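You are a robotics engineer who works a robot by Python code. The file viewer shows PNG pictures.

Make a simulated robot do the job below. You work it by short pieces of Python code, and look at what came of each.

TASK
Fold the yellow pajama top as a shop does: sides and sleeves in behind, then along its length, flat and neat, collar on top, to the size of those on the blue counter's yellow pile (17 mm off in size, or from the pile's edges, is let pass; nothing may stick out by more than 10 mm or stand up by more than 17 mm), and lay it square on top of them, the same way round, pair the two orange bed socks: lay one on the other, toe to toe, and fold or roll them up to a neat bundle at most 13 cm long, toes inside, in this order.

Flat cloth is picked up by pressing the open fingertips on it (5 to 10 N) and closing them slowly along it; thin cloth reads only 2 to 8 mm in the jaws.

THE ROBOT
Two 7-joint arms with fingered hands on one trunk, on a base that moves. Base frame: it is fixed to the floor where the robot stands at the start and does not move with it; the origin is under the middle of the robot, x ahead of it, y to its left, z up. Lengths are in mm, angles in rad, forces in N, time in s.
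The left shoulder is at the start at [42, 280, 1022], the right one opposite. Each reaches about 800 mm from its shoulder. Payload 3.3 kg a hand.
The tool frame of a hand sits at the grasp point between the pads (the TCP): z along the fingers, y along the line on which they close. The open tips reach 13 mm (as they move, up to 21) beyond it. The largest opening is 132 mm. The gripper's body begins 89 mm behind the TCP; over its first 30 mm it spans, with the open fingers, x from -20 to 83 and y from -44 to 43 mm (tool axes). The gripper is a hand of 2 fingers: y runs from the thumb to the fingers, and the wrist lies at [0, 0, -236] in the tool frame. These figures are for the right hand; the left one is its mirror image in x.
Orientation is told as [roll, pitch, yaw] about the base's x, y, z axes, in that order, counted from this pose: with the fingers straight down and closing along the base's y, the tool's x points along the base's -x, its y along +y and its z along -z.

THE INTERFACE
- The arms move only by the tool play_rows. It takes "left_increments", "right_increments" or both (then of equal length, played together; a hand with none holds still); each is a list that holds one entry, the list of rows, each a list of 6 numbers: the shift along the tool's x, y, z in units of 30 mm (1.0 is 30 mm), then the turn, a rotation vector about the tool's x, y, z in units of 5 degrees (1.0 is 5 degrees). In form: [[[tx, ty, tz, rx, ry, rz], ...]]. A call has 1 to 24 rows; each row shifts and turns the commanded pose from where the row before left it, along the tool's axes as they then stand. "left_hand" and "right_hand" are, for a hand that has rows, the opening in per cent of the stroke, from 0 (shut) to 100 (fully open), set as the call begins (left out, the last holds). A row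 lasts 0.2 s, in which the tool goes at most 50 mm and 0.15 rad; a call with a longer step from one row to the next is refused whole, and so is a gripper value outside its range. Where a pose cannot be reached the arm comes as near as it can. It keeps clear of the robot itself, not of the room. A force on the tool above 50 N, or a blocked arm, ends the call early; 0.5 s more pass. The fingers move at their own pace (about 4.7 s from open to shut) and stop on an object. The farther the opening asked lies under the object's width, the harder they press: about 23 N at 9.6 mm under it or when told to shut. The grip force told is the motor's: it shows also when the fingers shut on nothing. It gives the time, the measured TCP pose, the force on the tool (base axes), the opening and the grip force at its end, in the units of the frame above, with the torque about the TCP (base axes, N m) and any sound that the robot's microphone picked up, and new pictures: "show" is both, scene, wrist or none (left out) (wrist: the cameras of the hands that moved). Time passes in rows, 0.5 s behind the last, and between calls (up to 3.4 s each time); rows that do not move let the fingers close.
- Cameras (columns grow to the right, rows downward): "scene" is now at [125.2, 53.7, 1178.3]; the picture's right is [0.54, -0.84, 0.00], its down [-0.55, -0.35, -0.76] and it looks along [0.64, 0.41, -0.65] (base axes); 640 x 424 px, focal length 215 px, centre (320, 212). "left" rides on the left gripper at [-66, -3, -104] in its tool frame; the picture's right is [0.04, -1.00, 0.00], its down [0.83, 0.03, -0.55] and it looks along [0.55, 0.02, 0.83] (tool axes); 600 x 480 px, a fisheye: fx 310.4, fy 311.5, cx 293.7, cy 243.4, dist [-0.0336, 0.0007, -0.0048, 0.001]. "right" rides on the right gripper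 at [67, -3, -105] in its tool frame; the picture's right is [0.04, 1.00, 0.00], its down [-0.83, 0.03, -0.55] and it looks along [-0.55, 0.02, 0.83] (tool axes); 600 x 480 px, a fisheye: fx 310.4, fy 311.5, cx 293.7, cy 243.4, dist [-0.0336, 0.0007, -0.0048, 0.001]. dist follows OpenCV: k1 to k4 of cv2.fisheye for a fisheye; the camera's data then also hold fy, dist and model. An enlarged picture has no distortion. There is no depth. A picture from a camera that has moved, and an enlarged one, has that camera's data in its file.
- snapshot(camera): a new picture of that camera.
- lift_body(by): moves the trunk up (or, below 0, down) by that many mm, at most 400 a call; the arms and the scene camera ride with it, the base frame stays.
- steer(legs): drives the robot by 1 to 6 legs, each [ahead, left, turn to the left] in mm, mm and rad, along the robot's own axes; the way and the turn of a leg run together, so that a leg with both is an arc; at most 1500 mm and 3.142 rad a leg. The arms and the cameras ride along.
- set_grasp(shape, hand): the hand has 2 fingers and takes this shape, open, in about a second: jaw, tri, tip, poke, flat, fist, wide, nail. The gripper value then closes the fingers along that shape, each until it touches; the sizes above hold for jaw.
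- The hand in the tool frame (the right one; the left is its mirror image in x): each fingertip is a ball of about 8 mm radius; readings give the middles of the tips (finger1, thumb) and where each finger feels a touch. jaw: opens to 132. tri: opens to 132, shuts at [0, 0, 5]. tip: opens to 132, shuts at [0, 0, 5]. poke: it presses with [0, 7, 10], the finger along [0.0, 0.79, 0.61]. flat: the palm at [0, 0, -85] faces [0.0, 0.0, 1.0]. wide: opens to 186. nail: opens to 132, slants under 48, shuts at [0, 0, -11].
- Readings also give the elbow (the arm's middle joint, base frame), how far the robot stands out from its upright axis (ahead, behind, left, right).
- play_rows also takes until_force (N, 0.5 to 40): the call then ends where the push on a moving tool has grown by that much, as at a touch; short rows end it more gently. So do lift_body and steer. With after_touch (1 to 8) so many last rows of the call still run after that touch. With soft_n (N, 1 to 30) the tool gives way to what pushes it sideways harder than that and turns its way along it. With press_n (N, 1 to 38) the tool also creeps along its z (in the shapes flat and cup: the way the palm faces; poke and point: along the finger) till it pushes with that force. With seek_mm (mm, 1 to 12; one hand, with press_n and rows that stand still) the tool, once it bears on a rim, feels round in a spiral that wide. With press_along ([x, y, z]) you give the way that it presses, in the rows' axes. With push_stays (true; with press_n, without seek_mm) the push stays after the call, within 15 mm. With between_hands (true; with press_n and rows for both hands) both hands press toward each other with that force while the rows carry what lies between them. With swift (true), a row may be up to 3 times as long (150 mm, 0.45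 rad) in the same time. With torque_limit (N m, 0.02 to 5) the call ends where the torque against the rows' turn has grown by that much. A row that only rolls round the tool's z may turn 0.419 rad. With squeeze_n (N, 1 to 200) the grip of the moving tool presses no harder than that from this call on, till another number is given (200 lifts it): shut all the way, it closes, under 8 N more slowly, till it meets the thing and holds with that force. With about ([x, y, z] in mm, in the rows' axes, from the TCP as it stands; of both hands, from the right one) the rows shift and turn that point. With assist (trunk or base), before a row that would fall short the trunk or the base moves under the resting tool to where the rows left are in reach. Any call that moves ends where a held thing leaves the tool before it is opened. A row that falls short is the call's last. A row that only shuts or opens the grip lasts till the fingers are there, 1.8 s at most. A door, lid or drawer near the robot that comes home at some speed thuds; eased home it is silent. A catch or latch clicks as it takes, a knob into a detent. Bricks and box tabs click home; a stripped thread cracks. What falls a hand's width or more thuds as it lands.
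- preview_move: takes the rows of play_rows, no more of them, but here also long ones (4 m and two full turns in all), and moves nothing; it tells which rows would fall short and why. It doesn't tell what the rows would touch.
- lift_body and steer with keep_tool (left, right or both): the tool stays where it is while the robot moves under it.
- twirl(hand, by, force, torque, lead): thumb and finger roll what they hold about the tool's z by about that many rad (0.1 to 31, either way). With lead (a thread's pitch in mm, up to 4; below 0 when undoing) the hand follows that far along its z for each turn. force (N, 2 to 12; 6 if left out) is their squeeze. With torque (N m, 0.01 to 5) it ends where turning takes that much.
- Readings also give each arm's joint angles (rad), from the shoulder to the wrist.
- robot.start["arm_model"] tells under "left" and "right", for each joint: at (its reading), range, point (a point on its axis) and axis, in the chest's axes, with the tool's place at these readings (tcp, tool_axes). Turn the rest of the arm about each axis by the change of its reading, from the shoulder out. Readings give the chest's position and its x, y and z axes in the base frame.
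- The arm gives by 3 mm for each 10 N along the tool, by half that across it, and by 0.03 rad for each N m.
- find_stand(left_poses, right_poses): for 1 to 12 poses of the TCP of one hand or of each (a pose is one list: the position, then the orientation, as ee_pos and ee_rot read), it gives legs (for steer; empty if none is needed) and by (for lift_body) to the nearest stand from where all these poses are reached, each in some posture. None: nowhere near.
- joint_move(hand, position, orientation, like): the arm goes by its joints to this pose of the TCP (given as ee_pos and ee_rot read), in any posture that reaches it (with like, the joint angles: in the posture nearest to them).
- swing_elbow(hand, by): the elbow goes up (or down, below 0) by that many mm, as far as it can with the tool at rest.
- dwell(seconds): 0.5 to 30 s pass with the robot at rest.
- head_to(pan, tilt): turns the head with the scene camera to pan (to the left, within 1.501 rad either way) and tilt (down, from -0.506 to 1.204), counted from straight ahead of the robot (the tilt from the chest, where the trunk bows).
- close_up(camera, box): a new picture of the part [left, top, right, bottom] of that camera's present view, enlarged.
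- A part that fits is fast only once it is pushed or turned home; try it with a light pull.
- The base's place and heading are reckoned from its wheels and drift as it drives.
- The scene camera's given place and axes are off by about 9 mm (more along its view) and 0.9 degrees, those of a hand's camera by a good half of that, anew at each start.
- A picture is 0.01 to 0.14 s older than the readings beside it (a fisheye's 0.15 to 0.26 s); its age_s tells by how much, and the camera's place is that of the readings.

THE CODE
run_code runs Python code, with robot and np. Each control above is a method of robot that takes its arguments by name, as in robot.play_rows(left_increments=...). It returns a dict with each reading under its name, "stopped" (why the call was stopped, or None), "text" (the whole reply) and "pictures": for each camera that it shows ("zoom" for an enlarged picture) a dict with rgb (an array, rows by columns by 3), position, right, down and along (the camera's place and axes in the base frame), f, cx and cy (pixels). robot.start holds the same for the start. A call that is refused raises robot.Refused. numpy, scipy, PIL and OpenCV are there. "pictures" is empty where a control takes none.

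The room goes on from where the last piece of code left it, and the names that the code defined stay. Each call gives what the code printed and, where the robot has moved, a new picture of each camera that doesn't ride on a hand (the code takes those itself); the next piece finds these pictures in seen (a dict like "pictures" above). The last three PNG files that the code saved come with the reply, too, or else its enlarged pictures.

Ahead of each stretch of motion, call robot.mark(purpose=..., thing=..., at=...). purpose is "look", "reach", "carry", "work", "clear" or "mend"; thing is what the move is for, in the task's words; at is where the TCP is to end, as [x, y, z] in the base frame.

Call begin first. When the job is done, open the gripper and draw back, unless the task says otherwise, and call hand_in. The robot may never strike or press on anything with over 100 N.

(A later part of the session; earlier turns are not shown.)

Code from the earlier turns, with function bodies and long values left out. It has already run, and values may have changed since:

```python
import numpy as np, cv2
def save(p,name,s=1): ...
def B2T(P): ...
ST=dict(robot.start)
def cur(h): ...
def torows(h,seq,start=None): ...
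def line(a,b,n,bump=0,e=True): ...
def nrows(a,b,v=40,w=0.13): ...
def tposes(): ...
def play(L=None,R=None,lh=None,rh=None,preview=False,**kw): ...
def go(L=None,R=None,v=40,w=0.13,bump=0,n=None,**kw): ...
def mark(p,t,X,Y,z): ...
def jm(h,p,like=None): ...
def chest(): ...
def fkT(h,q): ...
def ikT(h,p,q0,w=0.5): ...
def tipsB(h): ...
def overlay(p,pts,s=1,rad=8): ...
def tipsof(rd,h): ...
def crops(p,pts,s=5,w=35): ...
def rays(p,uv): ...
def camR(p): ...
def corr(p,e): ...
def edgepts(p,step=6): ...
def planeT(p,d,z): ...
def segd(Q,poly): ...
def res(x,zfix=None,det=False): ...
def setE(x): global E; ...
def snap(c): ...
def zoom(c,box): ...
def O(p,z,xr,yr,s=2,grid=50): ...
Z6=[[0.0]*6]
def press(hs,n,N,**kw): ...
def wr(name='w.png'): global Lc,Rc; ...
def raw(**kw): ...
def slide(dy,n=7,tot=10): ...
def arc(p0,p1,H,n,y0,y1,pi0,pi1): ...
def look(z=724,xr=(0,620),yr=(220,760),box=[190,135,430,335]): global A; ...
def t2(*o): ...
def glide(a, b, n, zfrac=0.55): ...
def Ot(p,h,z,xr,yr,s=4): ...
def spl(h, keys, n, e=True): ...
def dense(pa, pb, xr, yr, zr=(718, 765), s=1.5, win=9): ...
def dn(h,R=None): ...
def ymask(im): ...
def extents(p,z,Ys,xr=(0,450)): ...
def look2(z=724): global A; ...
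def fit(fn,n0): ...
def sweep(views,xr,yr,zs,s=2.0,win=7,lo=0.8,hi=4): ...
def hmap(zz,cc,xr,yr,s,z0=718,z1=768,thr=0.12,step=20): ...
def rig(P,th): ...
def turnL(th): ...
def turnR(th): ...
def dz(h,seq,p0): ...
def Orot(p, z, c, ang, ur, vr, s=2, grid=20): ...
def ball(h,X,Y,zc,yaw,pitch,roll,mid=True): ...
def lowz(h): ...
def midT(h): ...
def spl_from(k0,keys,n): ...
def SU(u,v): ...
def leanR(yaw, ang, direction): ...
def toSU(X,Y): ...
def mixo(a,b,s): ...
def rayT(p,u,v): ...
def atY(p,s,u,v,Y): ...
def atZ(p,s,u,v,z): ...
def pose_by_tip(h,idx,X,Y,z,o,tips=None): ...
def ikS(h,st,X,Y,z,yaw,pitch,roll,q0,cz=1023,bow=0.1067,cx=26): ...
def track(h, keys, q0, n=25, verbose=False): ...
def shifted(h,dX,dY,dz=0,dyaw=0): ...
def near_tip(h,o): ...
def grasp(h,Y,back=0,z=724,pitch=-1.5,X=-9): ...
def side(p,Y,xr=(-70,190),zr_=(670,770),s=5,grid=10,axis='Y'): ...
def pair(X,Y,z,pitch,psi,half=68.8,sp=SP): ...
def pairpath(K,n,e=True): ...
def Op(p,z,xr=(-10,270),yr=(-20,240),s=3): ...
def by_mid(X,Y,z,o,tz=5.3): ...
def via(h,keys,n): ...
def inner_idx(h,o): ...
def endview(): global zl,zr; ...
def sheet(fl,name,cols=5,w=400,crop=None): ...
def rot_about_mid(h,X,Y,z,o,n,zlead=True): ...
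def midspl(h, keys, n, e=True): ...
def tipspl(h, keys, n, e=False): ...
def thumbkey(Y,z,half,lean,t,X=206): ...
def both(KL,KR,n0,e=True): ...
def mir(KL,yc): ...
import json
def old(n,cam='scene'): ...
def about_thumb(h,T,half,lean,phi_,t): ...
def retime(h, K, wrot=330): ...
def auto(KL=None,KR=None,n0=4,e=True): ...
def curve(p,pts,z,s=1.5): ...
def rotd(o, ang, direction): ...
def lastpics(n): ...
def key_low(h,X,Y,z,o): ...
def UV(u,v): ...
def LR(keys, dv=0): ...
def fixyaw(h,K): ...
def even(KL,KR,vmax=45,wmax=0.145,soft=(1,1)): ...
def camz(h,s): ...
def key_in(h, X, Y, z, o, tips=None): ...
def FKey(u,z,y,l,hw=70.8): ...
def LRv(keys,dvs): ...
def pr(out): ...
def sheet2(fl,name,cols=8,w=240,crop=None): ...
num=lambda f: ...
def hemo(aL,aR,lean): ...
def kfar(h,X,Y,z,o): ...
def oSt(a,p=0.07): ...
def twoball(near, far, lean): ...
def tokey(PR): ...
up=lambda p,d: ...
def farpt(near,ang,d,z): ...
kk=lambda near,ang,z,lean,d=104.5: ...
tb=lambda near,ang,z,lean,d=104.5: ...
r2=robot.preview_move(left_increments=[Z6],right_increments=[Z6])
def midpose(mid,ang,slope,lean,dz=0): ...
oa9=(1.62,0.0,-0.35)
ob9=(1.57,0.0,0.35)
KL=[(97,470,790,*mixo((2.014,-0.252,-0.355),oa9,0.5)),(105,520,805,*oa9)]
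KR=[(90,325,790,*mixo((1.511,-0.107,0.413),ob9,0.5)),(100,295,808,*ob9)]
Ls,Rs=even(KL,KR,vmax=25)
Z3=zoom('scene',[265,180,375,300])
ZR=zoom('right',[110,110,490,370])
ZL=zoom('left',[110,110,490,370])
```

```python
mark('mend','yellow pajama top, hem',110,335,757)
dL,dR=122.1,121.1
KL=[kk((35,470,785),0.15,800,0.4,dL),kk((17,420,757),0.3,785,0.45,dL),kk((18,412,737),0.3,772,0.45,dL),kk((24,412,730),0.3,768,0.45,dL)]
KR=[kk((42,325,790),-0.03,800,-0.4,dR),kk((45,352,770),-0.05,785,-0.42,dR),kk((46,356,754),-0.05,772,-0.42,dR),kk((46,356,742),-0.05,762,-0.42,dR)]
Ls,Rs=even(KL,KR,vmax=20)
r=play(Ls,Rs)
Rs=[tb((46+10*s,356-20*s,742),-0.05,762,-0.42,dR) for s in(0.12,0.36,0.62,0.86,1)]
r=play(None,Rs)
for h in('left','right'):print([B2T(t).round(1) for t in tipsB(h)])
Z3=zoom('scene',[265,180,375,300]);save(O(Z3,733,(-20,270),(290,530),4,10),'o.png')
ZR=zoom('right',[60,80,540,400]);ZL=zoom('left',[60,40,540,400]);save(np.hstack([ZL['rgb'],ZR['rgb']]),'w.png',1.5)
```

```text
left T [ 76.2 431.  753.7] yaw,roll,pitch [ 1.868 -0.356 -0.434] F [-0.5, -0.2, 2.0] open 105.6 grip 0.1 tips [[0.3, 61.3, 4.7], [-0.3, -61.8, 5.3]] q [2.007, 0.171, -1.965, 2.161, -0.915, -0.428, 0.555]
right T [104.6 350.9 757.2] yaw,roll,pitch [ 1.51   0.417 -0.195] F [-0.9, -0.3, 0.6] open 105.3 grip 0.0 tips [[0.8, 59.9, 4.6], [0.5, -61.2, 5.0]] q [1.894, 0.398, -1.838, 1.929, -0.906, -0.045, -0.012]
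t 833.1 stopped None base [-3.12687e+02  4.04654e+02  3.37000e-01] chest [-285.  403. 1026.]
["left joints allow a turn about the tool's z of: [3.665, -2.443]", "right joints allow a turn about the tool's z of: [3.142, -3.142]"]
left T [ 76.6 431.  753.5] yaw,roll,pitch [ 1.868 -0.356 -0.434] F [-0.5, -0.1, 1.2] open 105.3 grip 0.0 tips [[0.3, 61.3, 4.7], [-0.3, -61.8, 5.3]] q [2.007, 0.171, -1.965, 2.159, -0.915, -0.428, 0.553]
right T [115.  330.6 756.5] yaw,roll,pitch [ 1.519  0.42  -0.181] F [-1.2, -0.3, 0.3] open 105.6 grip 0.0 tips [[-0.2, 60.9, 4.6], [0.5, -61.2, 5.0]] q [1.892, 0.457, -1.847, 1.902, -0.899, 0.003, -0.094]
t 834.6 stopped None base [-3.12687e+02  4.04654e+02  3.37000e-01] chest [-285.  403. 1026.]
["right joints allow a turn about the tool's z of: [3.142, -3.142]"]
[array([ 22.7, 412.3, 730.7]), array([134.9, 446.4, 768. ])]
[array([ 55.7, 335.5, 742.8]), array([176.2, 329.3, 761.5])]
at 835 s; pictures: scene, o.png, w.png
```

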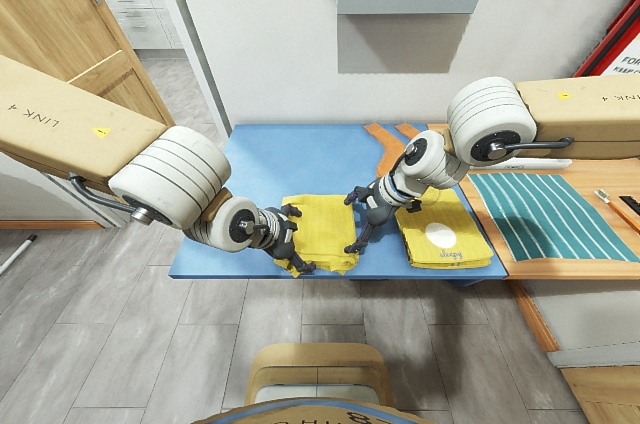

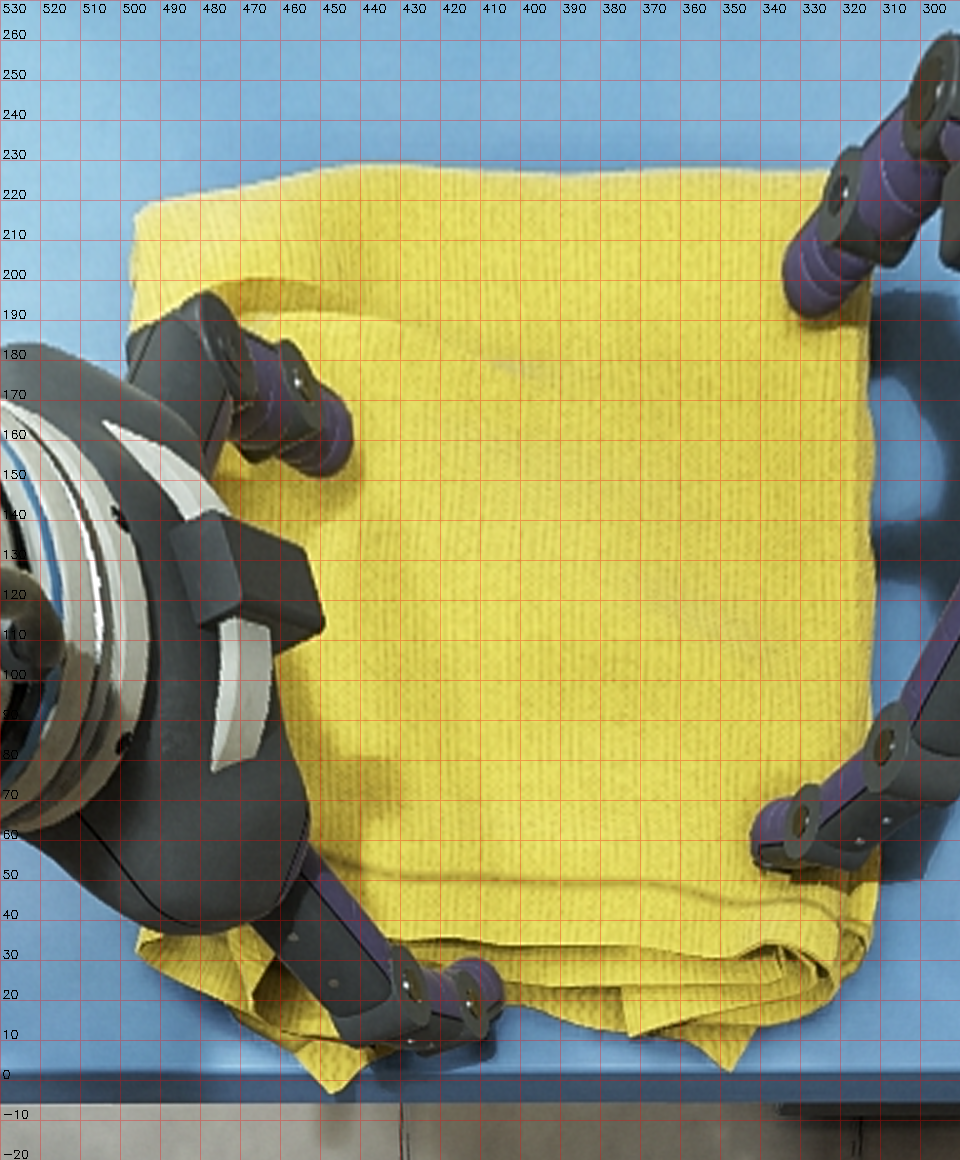

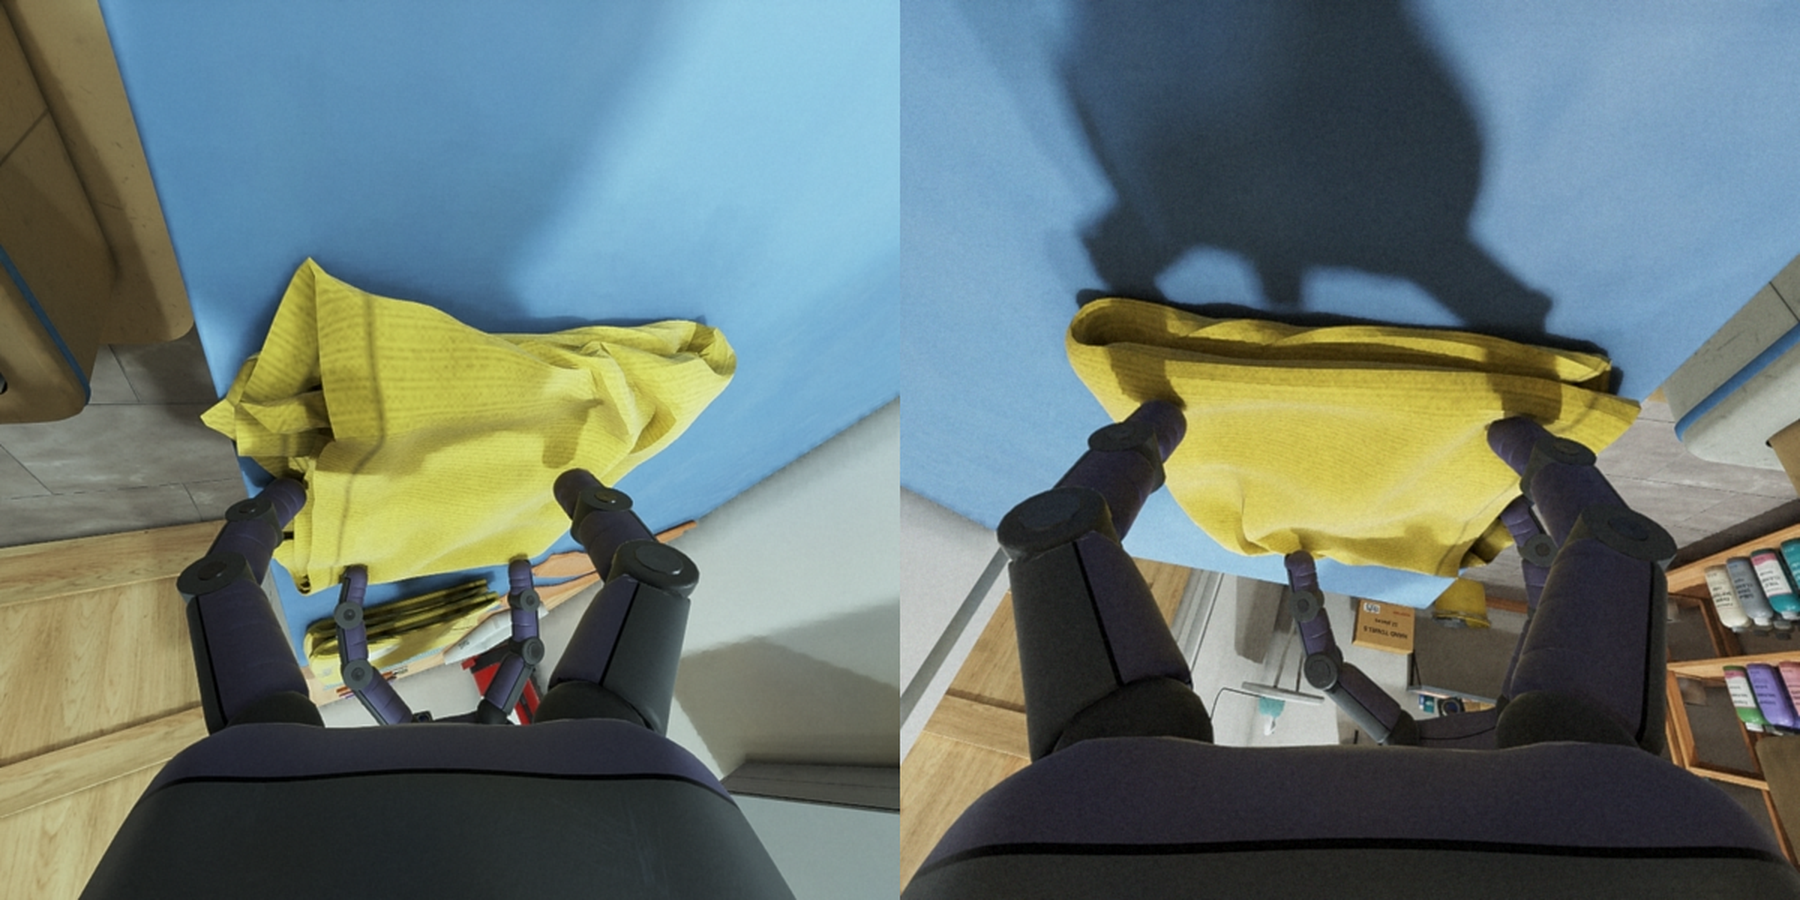

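```python
tposes()
Z3=zoom('scene',[265,180,375,300]);save(Z3,'a.png')
save(O(Z3,733,(-20,270),(290,530),4,10),'b.png')
wr()
print(ST['left_fingertips'],ST['right_fingertips'])
for h in('left','right'):print(h,[B2T(t).round(1) for t in tipsB(h)])
```

```text
left T [ 76.6 431.  753.5] yaw,roll,pitch [ 1.868 -0.356 -0.434] F [-0.5, -0.1, 1.2] open 105.3 grip 0.0 tips [[0.3, 61.3, 4.7], [-0.3, -61.8, 5.3]] q [2.007, 0.171, -1.965, 2.159, -0.915, -0.428, 0.553]
right T [115.  330.6 756.5] yaw,roll,pitch [ 1.519  0.42  -0.181] F [-1.2, -0.3, 0.3] open 105.6 grip 0.0 tips [[-0.2, 60.9, 4.6], [0.5, -61.2, 5.0]] q [1.892, 0.457, -1.847, 1.902, -0.899, 0.003, -0.094]
t 834.6 stopped None base [-3.12687e+02  4.04654e+02  3.37000e-01] chest [-285.  403. 1026.]
[[0.3, 61.3, 4.7], [-0.3, -61.8, 5.3]] [[-0.2, 60.9, 4.6], [0.5, -61.2, 5.0]]
left [array([ 22.7, 412.3, 730.7]), array([134.9, 446.4, 768. ])]
right [array([ 55.7, 335.5, 742.8]), array([176.2, 329.3, 761.5])]
at 835 s; pictures: a.png, b.png, w.png
```

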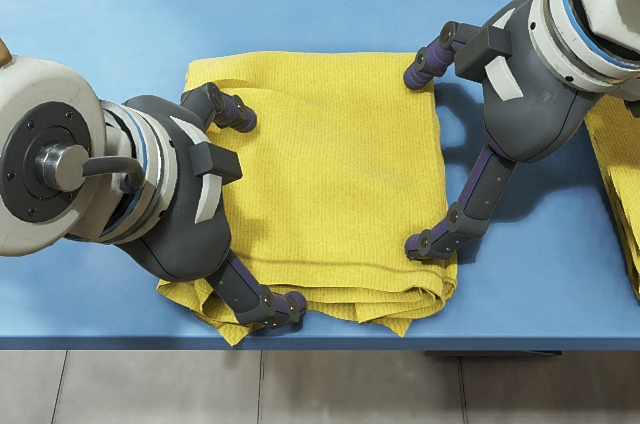

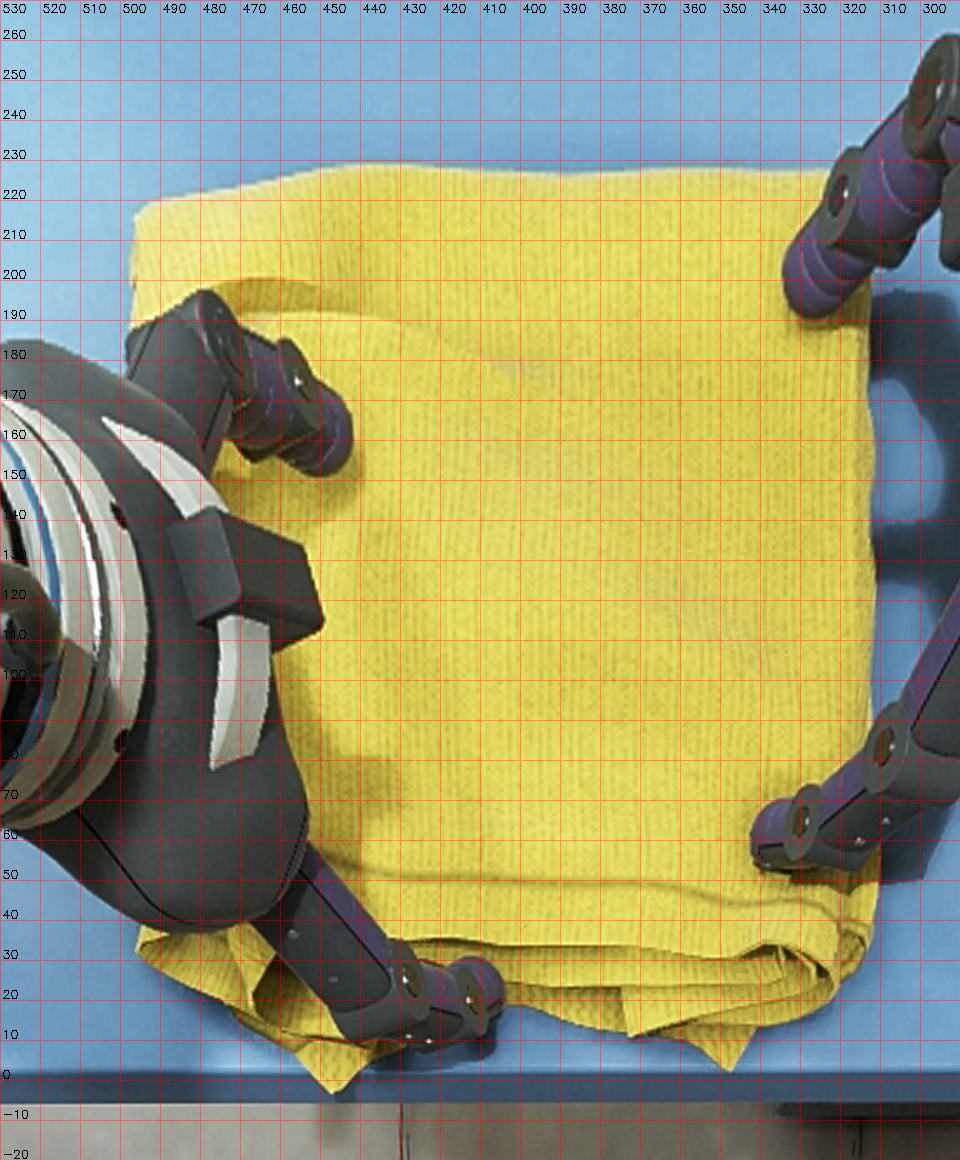

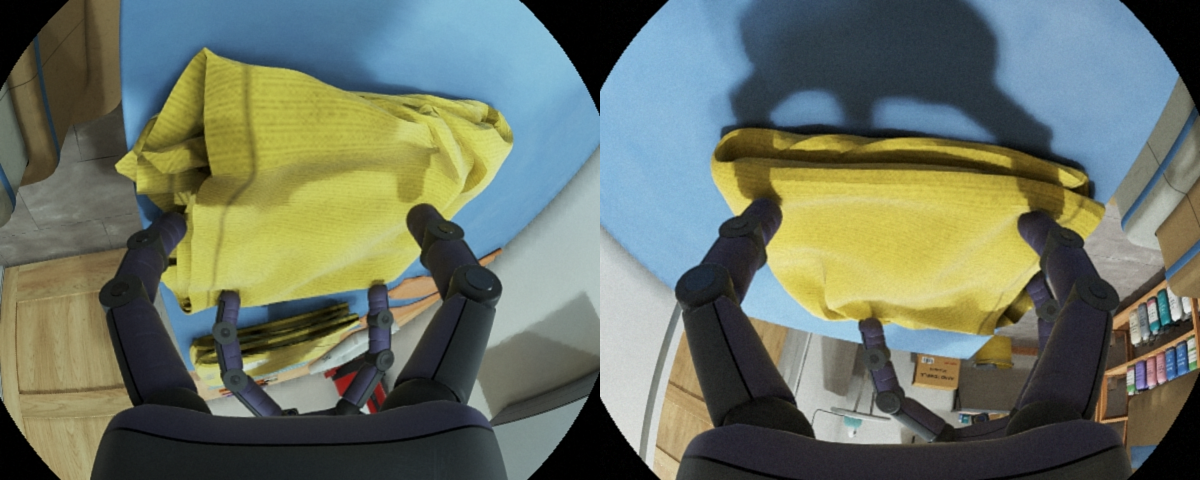

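```python
import glob,os
fl=sorted(glob.glob('pics/*.png'),key=lambda f:int(os.path.basename(f).split('_')[0]) if os.path.basename(f).split('_')[0].isdigit() else -1)
sel=[f for f in fl if os.path.basename(f).split('_')[0].isdigit() and 430<=int(os.path.basename(f).split('_')[0])<=540]
print(len(sel));print([os.path.basename(f) for f in sel])
z=[f for f in sel if 'zoom' in f]
sheet2(z[:24],'a.png',cols=4,w=400)
sheet2(z[24:48],'b.png',cols=4,w=400)
print(ST['time_s'] if 'time_s' in ST else ST.keys())
```

```text
84
['430_zoom.png', '431_zoom.png', '432_scene.png', '434_zoom.png', '435_zoom.png', '436_zoom.png', '437_scene.png', '438_left.png', '439_right.png', '440_zoom.png', '443_left.png', '444_right.png', '445_zoom.png', '446_scene.png', '449_left.png', '450_right.png', '451_zoom.png', '452_scene.png', '453_zoom.png', '454_zoom.png', '455_zoom.png', '458_left.png', '459_right.png', '460_zoom.png', '461_scene.png', '463_left.png', '464_right.png', '465_zoom.png', '466_scene.png', '468_left.png', '469_right.png', '470_zoom.png', '471_scene.png', '473_left.png', '474_right.png', '475_zoom.png', '476_scene.png', '479_scene.png', '480_left.png', '481_right.png', '482_zoom.png', '483_scene.png', '484_zoom.png', '485_zoom.png', '486_zoom.png', '488_scene.png', '491_left.png', '492_right.png', '493_zoom.png', '494_scene.png', '495_zoom.png', '496_zoom.png', '499_left.png', '500_right.png', '501_zoom.png', '502_scene.png', '504_left.png', '505_right.png', '506_zoom.png', '507_scene.png', '509_scene.png', '511_left.png', '512_right.png', '513_zoom.png', '514_scene.png', '516_scene.png', '517_left.png', '518_right.png', '519_zoom.png', '520_scene.png', '521_left.png', '522_right.png', '523_zoom.png', '526_left.png', '527_right.png', '528_zoom.png', '529_scene.png', '532_left.png',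 '533_right.png', '534_zoom.png', '535_scene.png', '538_left.png', '539_right.png', '540_zoom.png']
834.6
at 835 s; pictures: a.png, b.png
```

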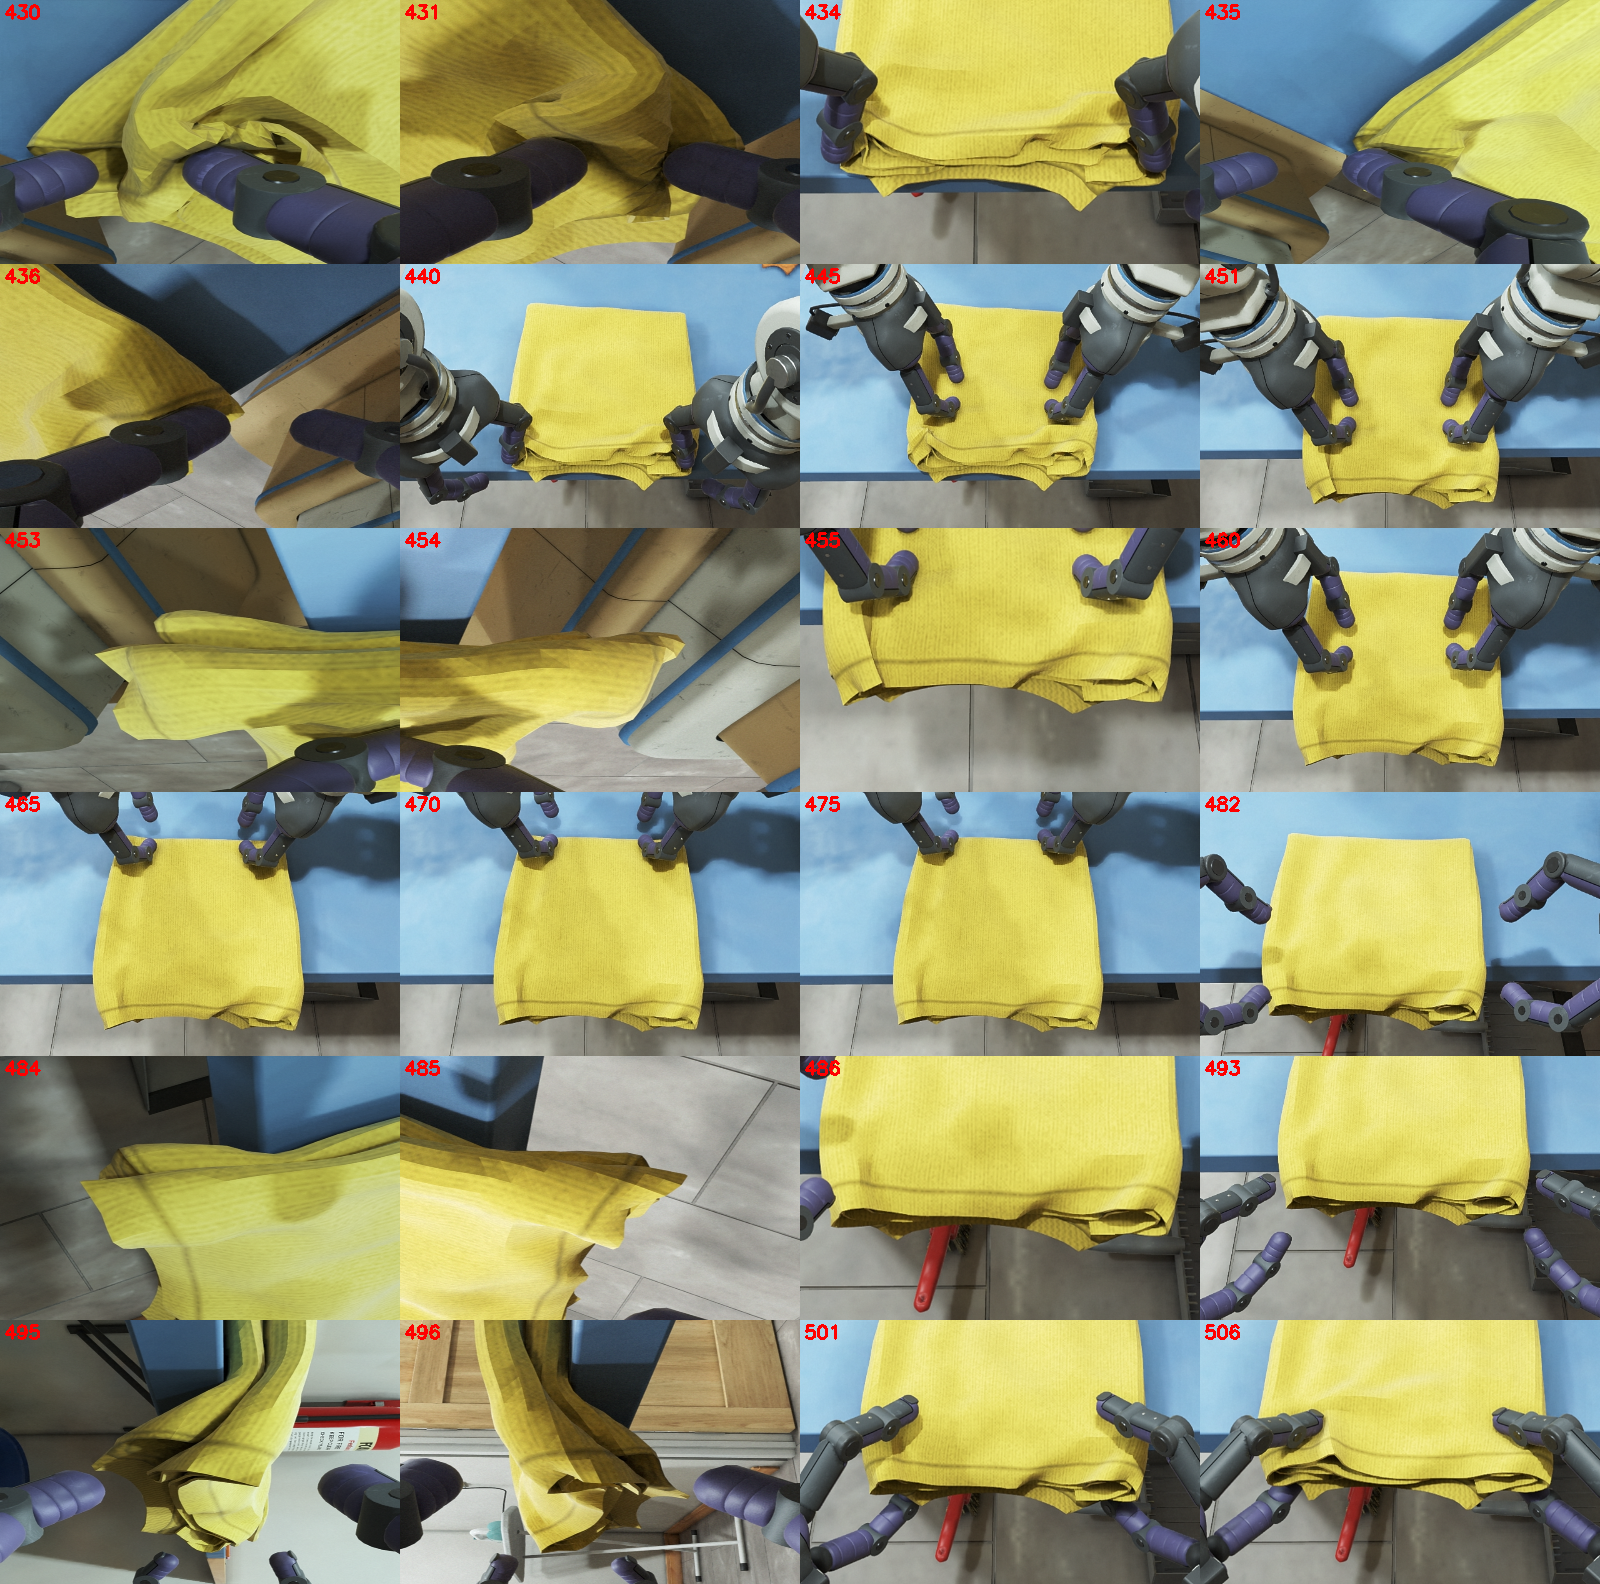

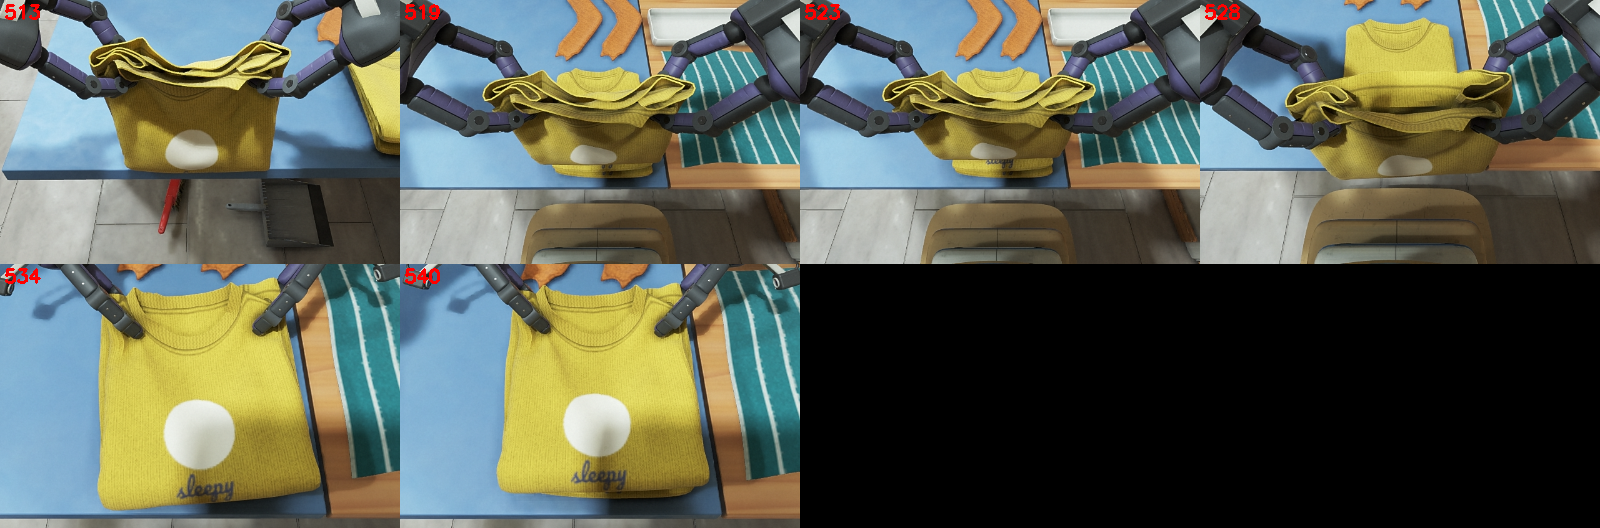

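```python
import math
def nearfar(h): 
    t=[B2T(x) for x in tipsB(h)];return t[0],t[1]
for h in('left','right'):
    n,f=nearfar(h);print(h,math.atan2(f[1]-n[1],f[0]-n[0]),np.linalg.norm(f-n),np.round(tokey(cur(h)),2))
KL=[kk((26,420,752),0.28,786,0.42,123),kk((50,458,758),0.2,788,0.45,123),kk((58,466,751),0.15,780,0.45,123),kk((58,466,742),0.15,770,0.45,123)]
KR=[kk((54,340,756),-0.06,778,-0.43,122),kk((30,384,755),-0.1,784,-0.45,122),kk((23,396,743),-0.12,777,-0.45,122),kk((23,397,730.7),-0.12,766,-0.45,122)]
print(np.round(KL,2));print(np.round(KR,2))
Ls,Rs=even(KL,KR,vmax=22);print(len(Ls))
r=play(Ls,Rs,preview=True)
```

```text
left 0.29525951599676065 123.10292441692843 [ 7.8710e+01  4.2916e+02  7.4899e+02  1.8700e+00 -4.3000e-01 -3.6000e-01]
right -0.05199198040793315 122.10266172364959 [ 1.1585e+02  3.3274e+02  7.5174e+02  1.5200e+00 -1.8000e-01  4.2000e-01]
[[ 8.2800e+01  4.3633e+02  7.6900e+02  1.8600e+00 -3.9000e-01 -3.4000e-01]
 [ 1.0845e+02  4.6985e+02  7.7300e+02  1.7800e+00 -3.4000e-01 -4.1000e-01]
 [ 1.1710e+02  4.7493e+02  7.6550e+02  1.7300e+00 -3.1000e-01 -4.2000e-01]
 [ 1.1721e+02  4.7495e+02  7.5600e+02  1.7300e+00 -3.0000e-01 -4.2000e-01]]
[[ 1.1389e+02  3.3640e+02  7.6700e+02  1.5100e+00 -2.1000e-01  4.3000e-01]
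 [ 8.8960e+01  3.7808e+02  7.6950e+02  1.4600e+00 -2.9000e-01  4.4000e-01]
 [ 8.1160e+01  3.8899e+02  7.6000e+02  1.4400e+00 -3.4000e-01  4.3000e-01]
 [ 8.0970e+01  3.9001e+02  7.4835e+02  1.4400e+00 -3.5000e-01  4.3000e-01]]
6
every row is in reach
left fingertips at the last pose, as now bent (base frame): [[317.0, 488.0, 741.0], [422.0, 545.0, 770.0]]
right fingertips at the last pose, as now bent (base frame): [[306.0, 411.0, 730.0], [420.0, 436.0, 766.0]]
at 835 s; pictures: scene
```

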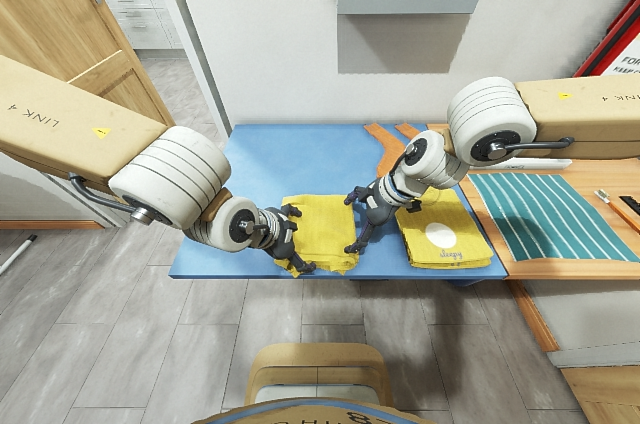

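```python
mark('mend','yellow pajama top',*KL[-1][:3])
Ls,Rs=even(KL,KR,vmax=17)
r=play(Ls,Rs)
for h in('left','right'):print(h,[B2T(t).round(1) for t in tipsB(h)])
Z3=zoom('scene',[265,180,375,300]);save(Z3,'a.png')
wr()
```

```text
left T [116.4 477.8 760.3] yaw,roll,pitch [ 1.733 -0.422 -0.307] F [-0.1, 0.3, 0.4] open 104.7 grip 0.0 tips [[0.3, 59.4, 4.9], [-0.3, -61.8, 5.3]] q [1.977, 0.454, -1.969, 2.019, -0.782, -0.143, 0.052]
right T [ 79.8 388.7 752.6] yaw,roll,pitch [ 1.444  0.43  -0.352] F [-1.1, -0.7, 0.9] open 105.6 grip 0.1 tips [[-0.2, 60.9, 4.6], [0.5, -61.2, 5.0]] q [1.878, 0.272, -1.841, 2.086, -0.925, -0.353, 0.225]
t 837.5 stopped None base [-3.12687e+02  4.04654e+02  3.37000e-01] chest [-285.  403. 1025.]
["left joints allow a turn about the tool's z of: [3.142, -2.967]", "right joints allow a turn about the tool's z of: [2.793, -3.316]"]
left [array([ 60.7, 466.8, 742.2]), array([177.3, 485. , 770.1])]
right [array([ 23.4, 397.8, 731. ]), array([139.5, 383.3, 766. ])]
at 838 s; pictures: scene, a.png, w.png
```

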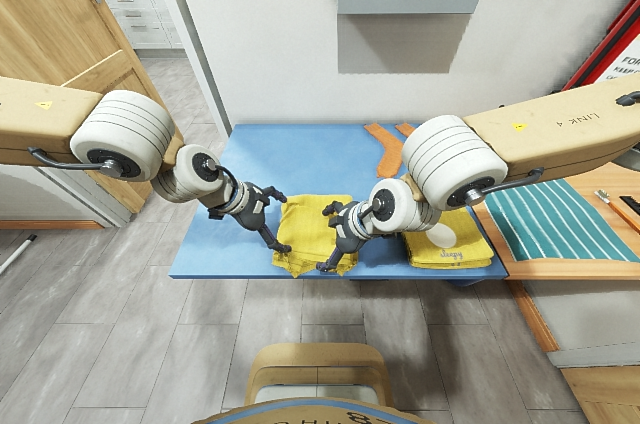

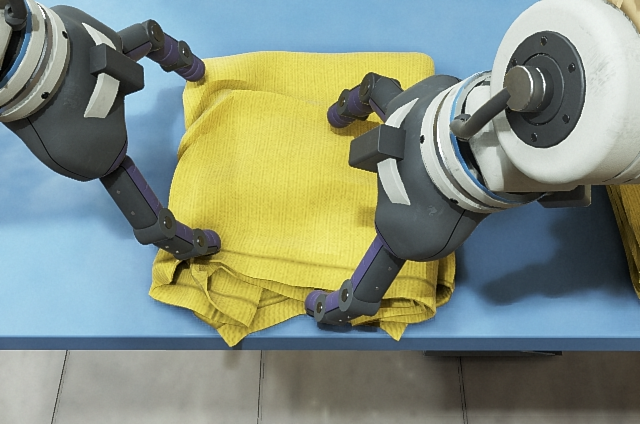

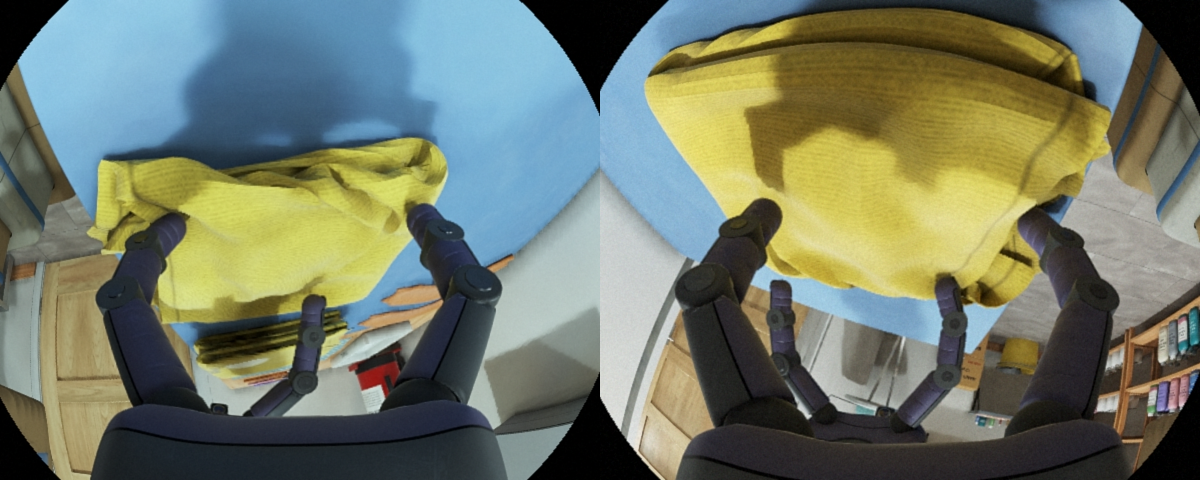

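```python
A=zoom('scene',[285,235,325,285]);save(A,'a.png',1.3)
B=zoom('left',[70,120,270,280]);save(B,'b.png',1.3)
save(O(Z3,733,(-20,270),(290,530),4,10),'c.png')
```

```text
at 838 s; pictures: a.png, b.png, c.png
```

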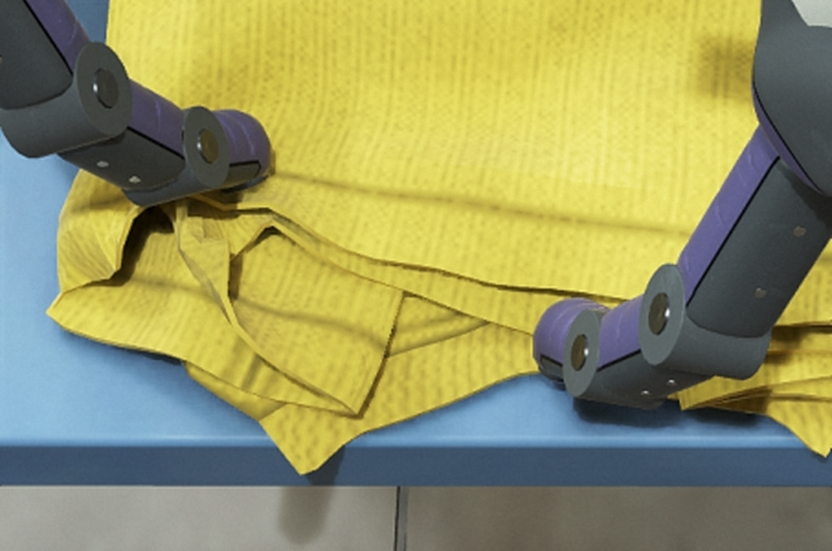

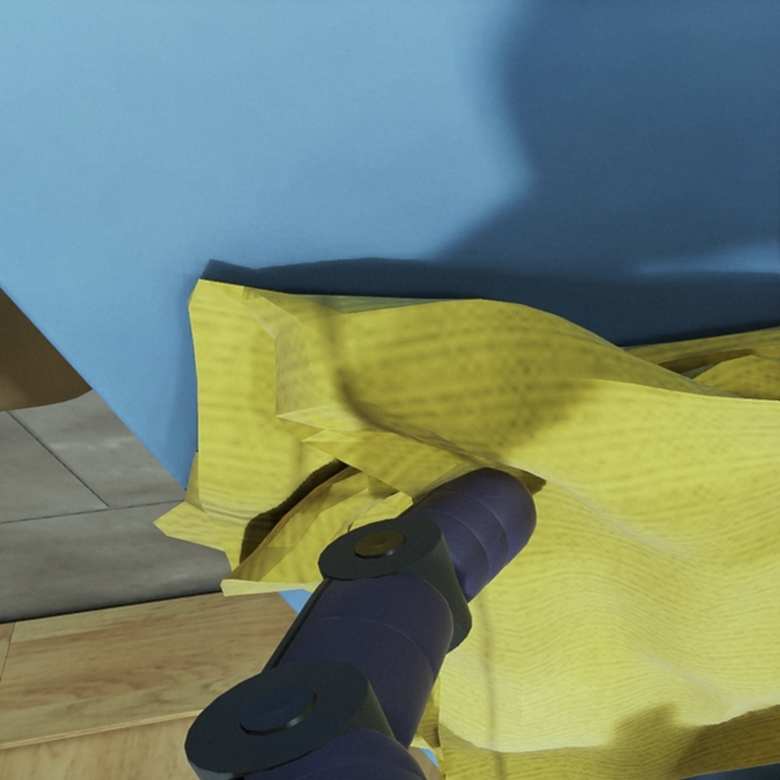

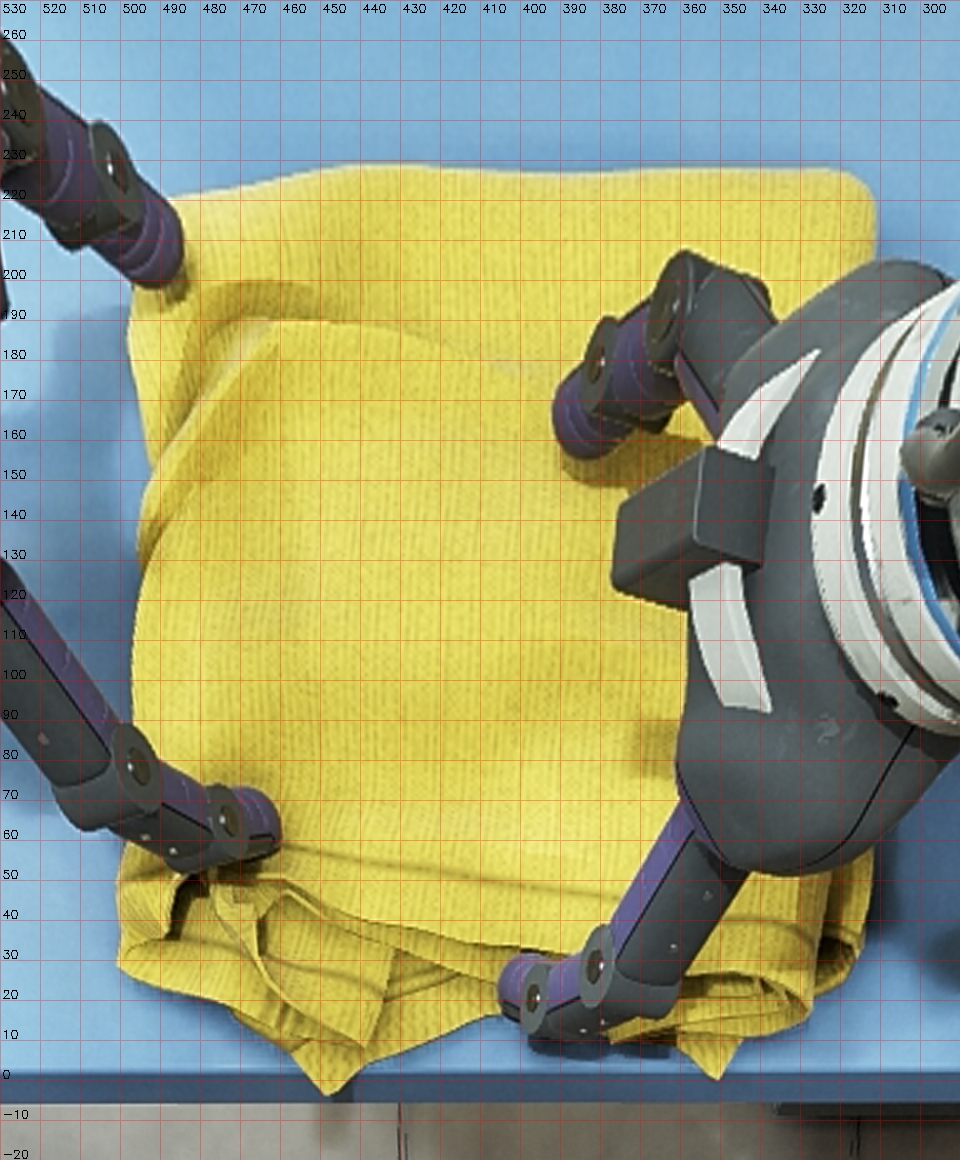

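```python
L1=shifted('left',-13,-21,0)
mark('mend','yellow pajama top',*B2T(L1[0]))
r=go(L=L1,n=5)
for h in('left','right'):print(h,[B2T(t).round(1) for t in tipsB(h)])
Z3=zoom('scene',[265,180,375,300])
A=zoom('scene',[285,235,325,285]);save(A,'a.png',1.3)
wr()
save(O(Z3,733,(-20,270),(290,530),4,10),'c.png')
```

```text
left T [102.9 457.4 760.1] yaw,roll,pitch [ 1.732 -0.422 -0.305] F [-0.3, 0.2, 0.2] open 105.0 grip 0.0 tips [[1.0, 60.9, 5.0], [-0.3, -61.8, 5.3]] q [1.972, 0.389, -1.946, 2.042, -0.805, -0.182, 0.134]
right T [ 80.1 388.5 752.8] yaw,roll,pitch [ 1.444  0.43  -0.352] F [-0.9, -0.7, 0.8] open 105.6 grip 0.0 tips [[-0.2, 60.9, 4.6], [0.5, -61.2, 5.0]] q [1.878, 0.272, -1.841, 2.086, -0.923, -0.351, 0.225]
t 839.1 stopped None base [-3.12687e+02  4.04654e+02  3.37000e-01] chest [-285.  403. 1025.]
["left joints allow a turn about the tool's z of: [3.316, -2.967]"]
left [array([ 45.8, 445.5, 742. ]), array([163.8, 464.5, 769.8])]
right [array([ 23.7, 397.6, 731.2]), array([139.7, 383.1, 766.2])]
at 840 s; pictures: scene, a.png, w.png, c.png
```

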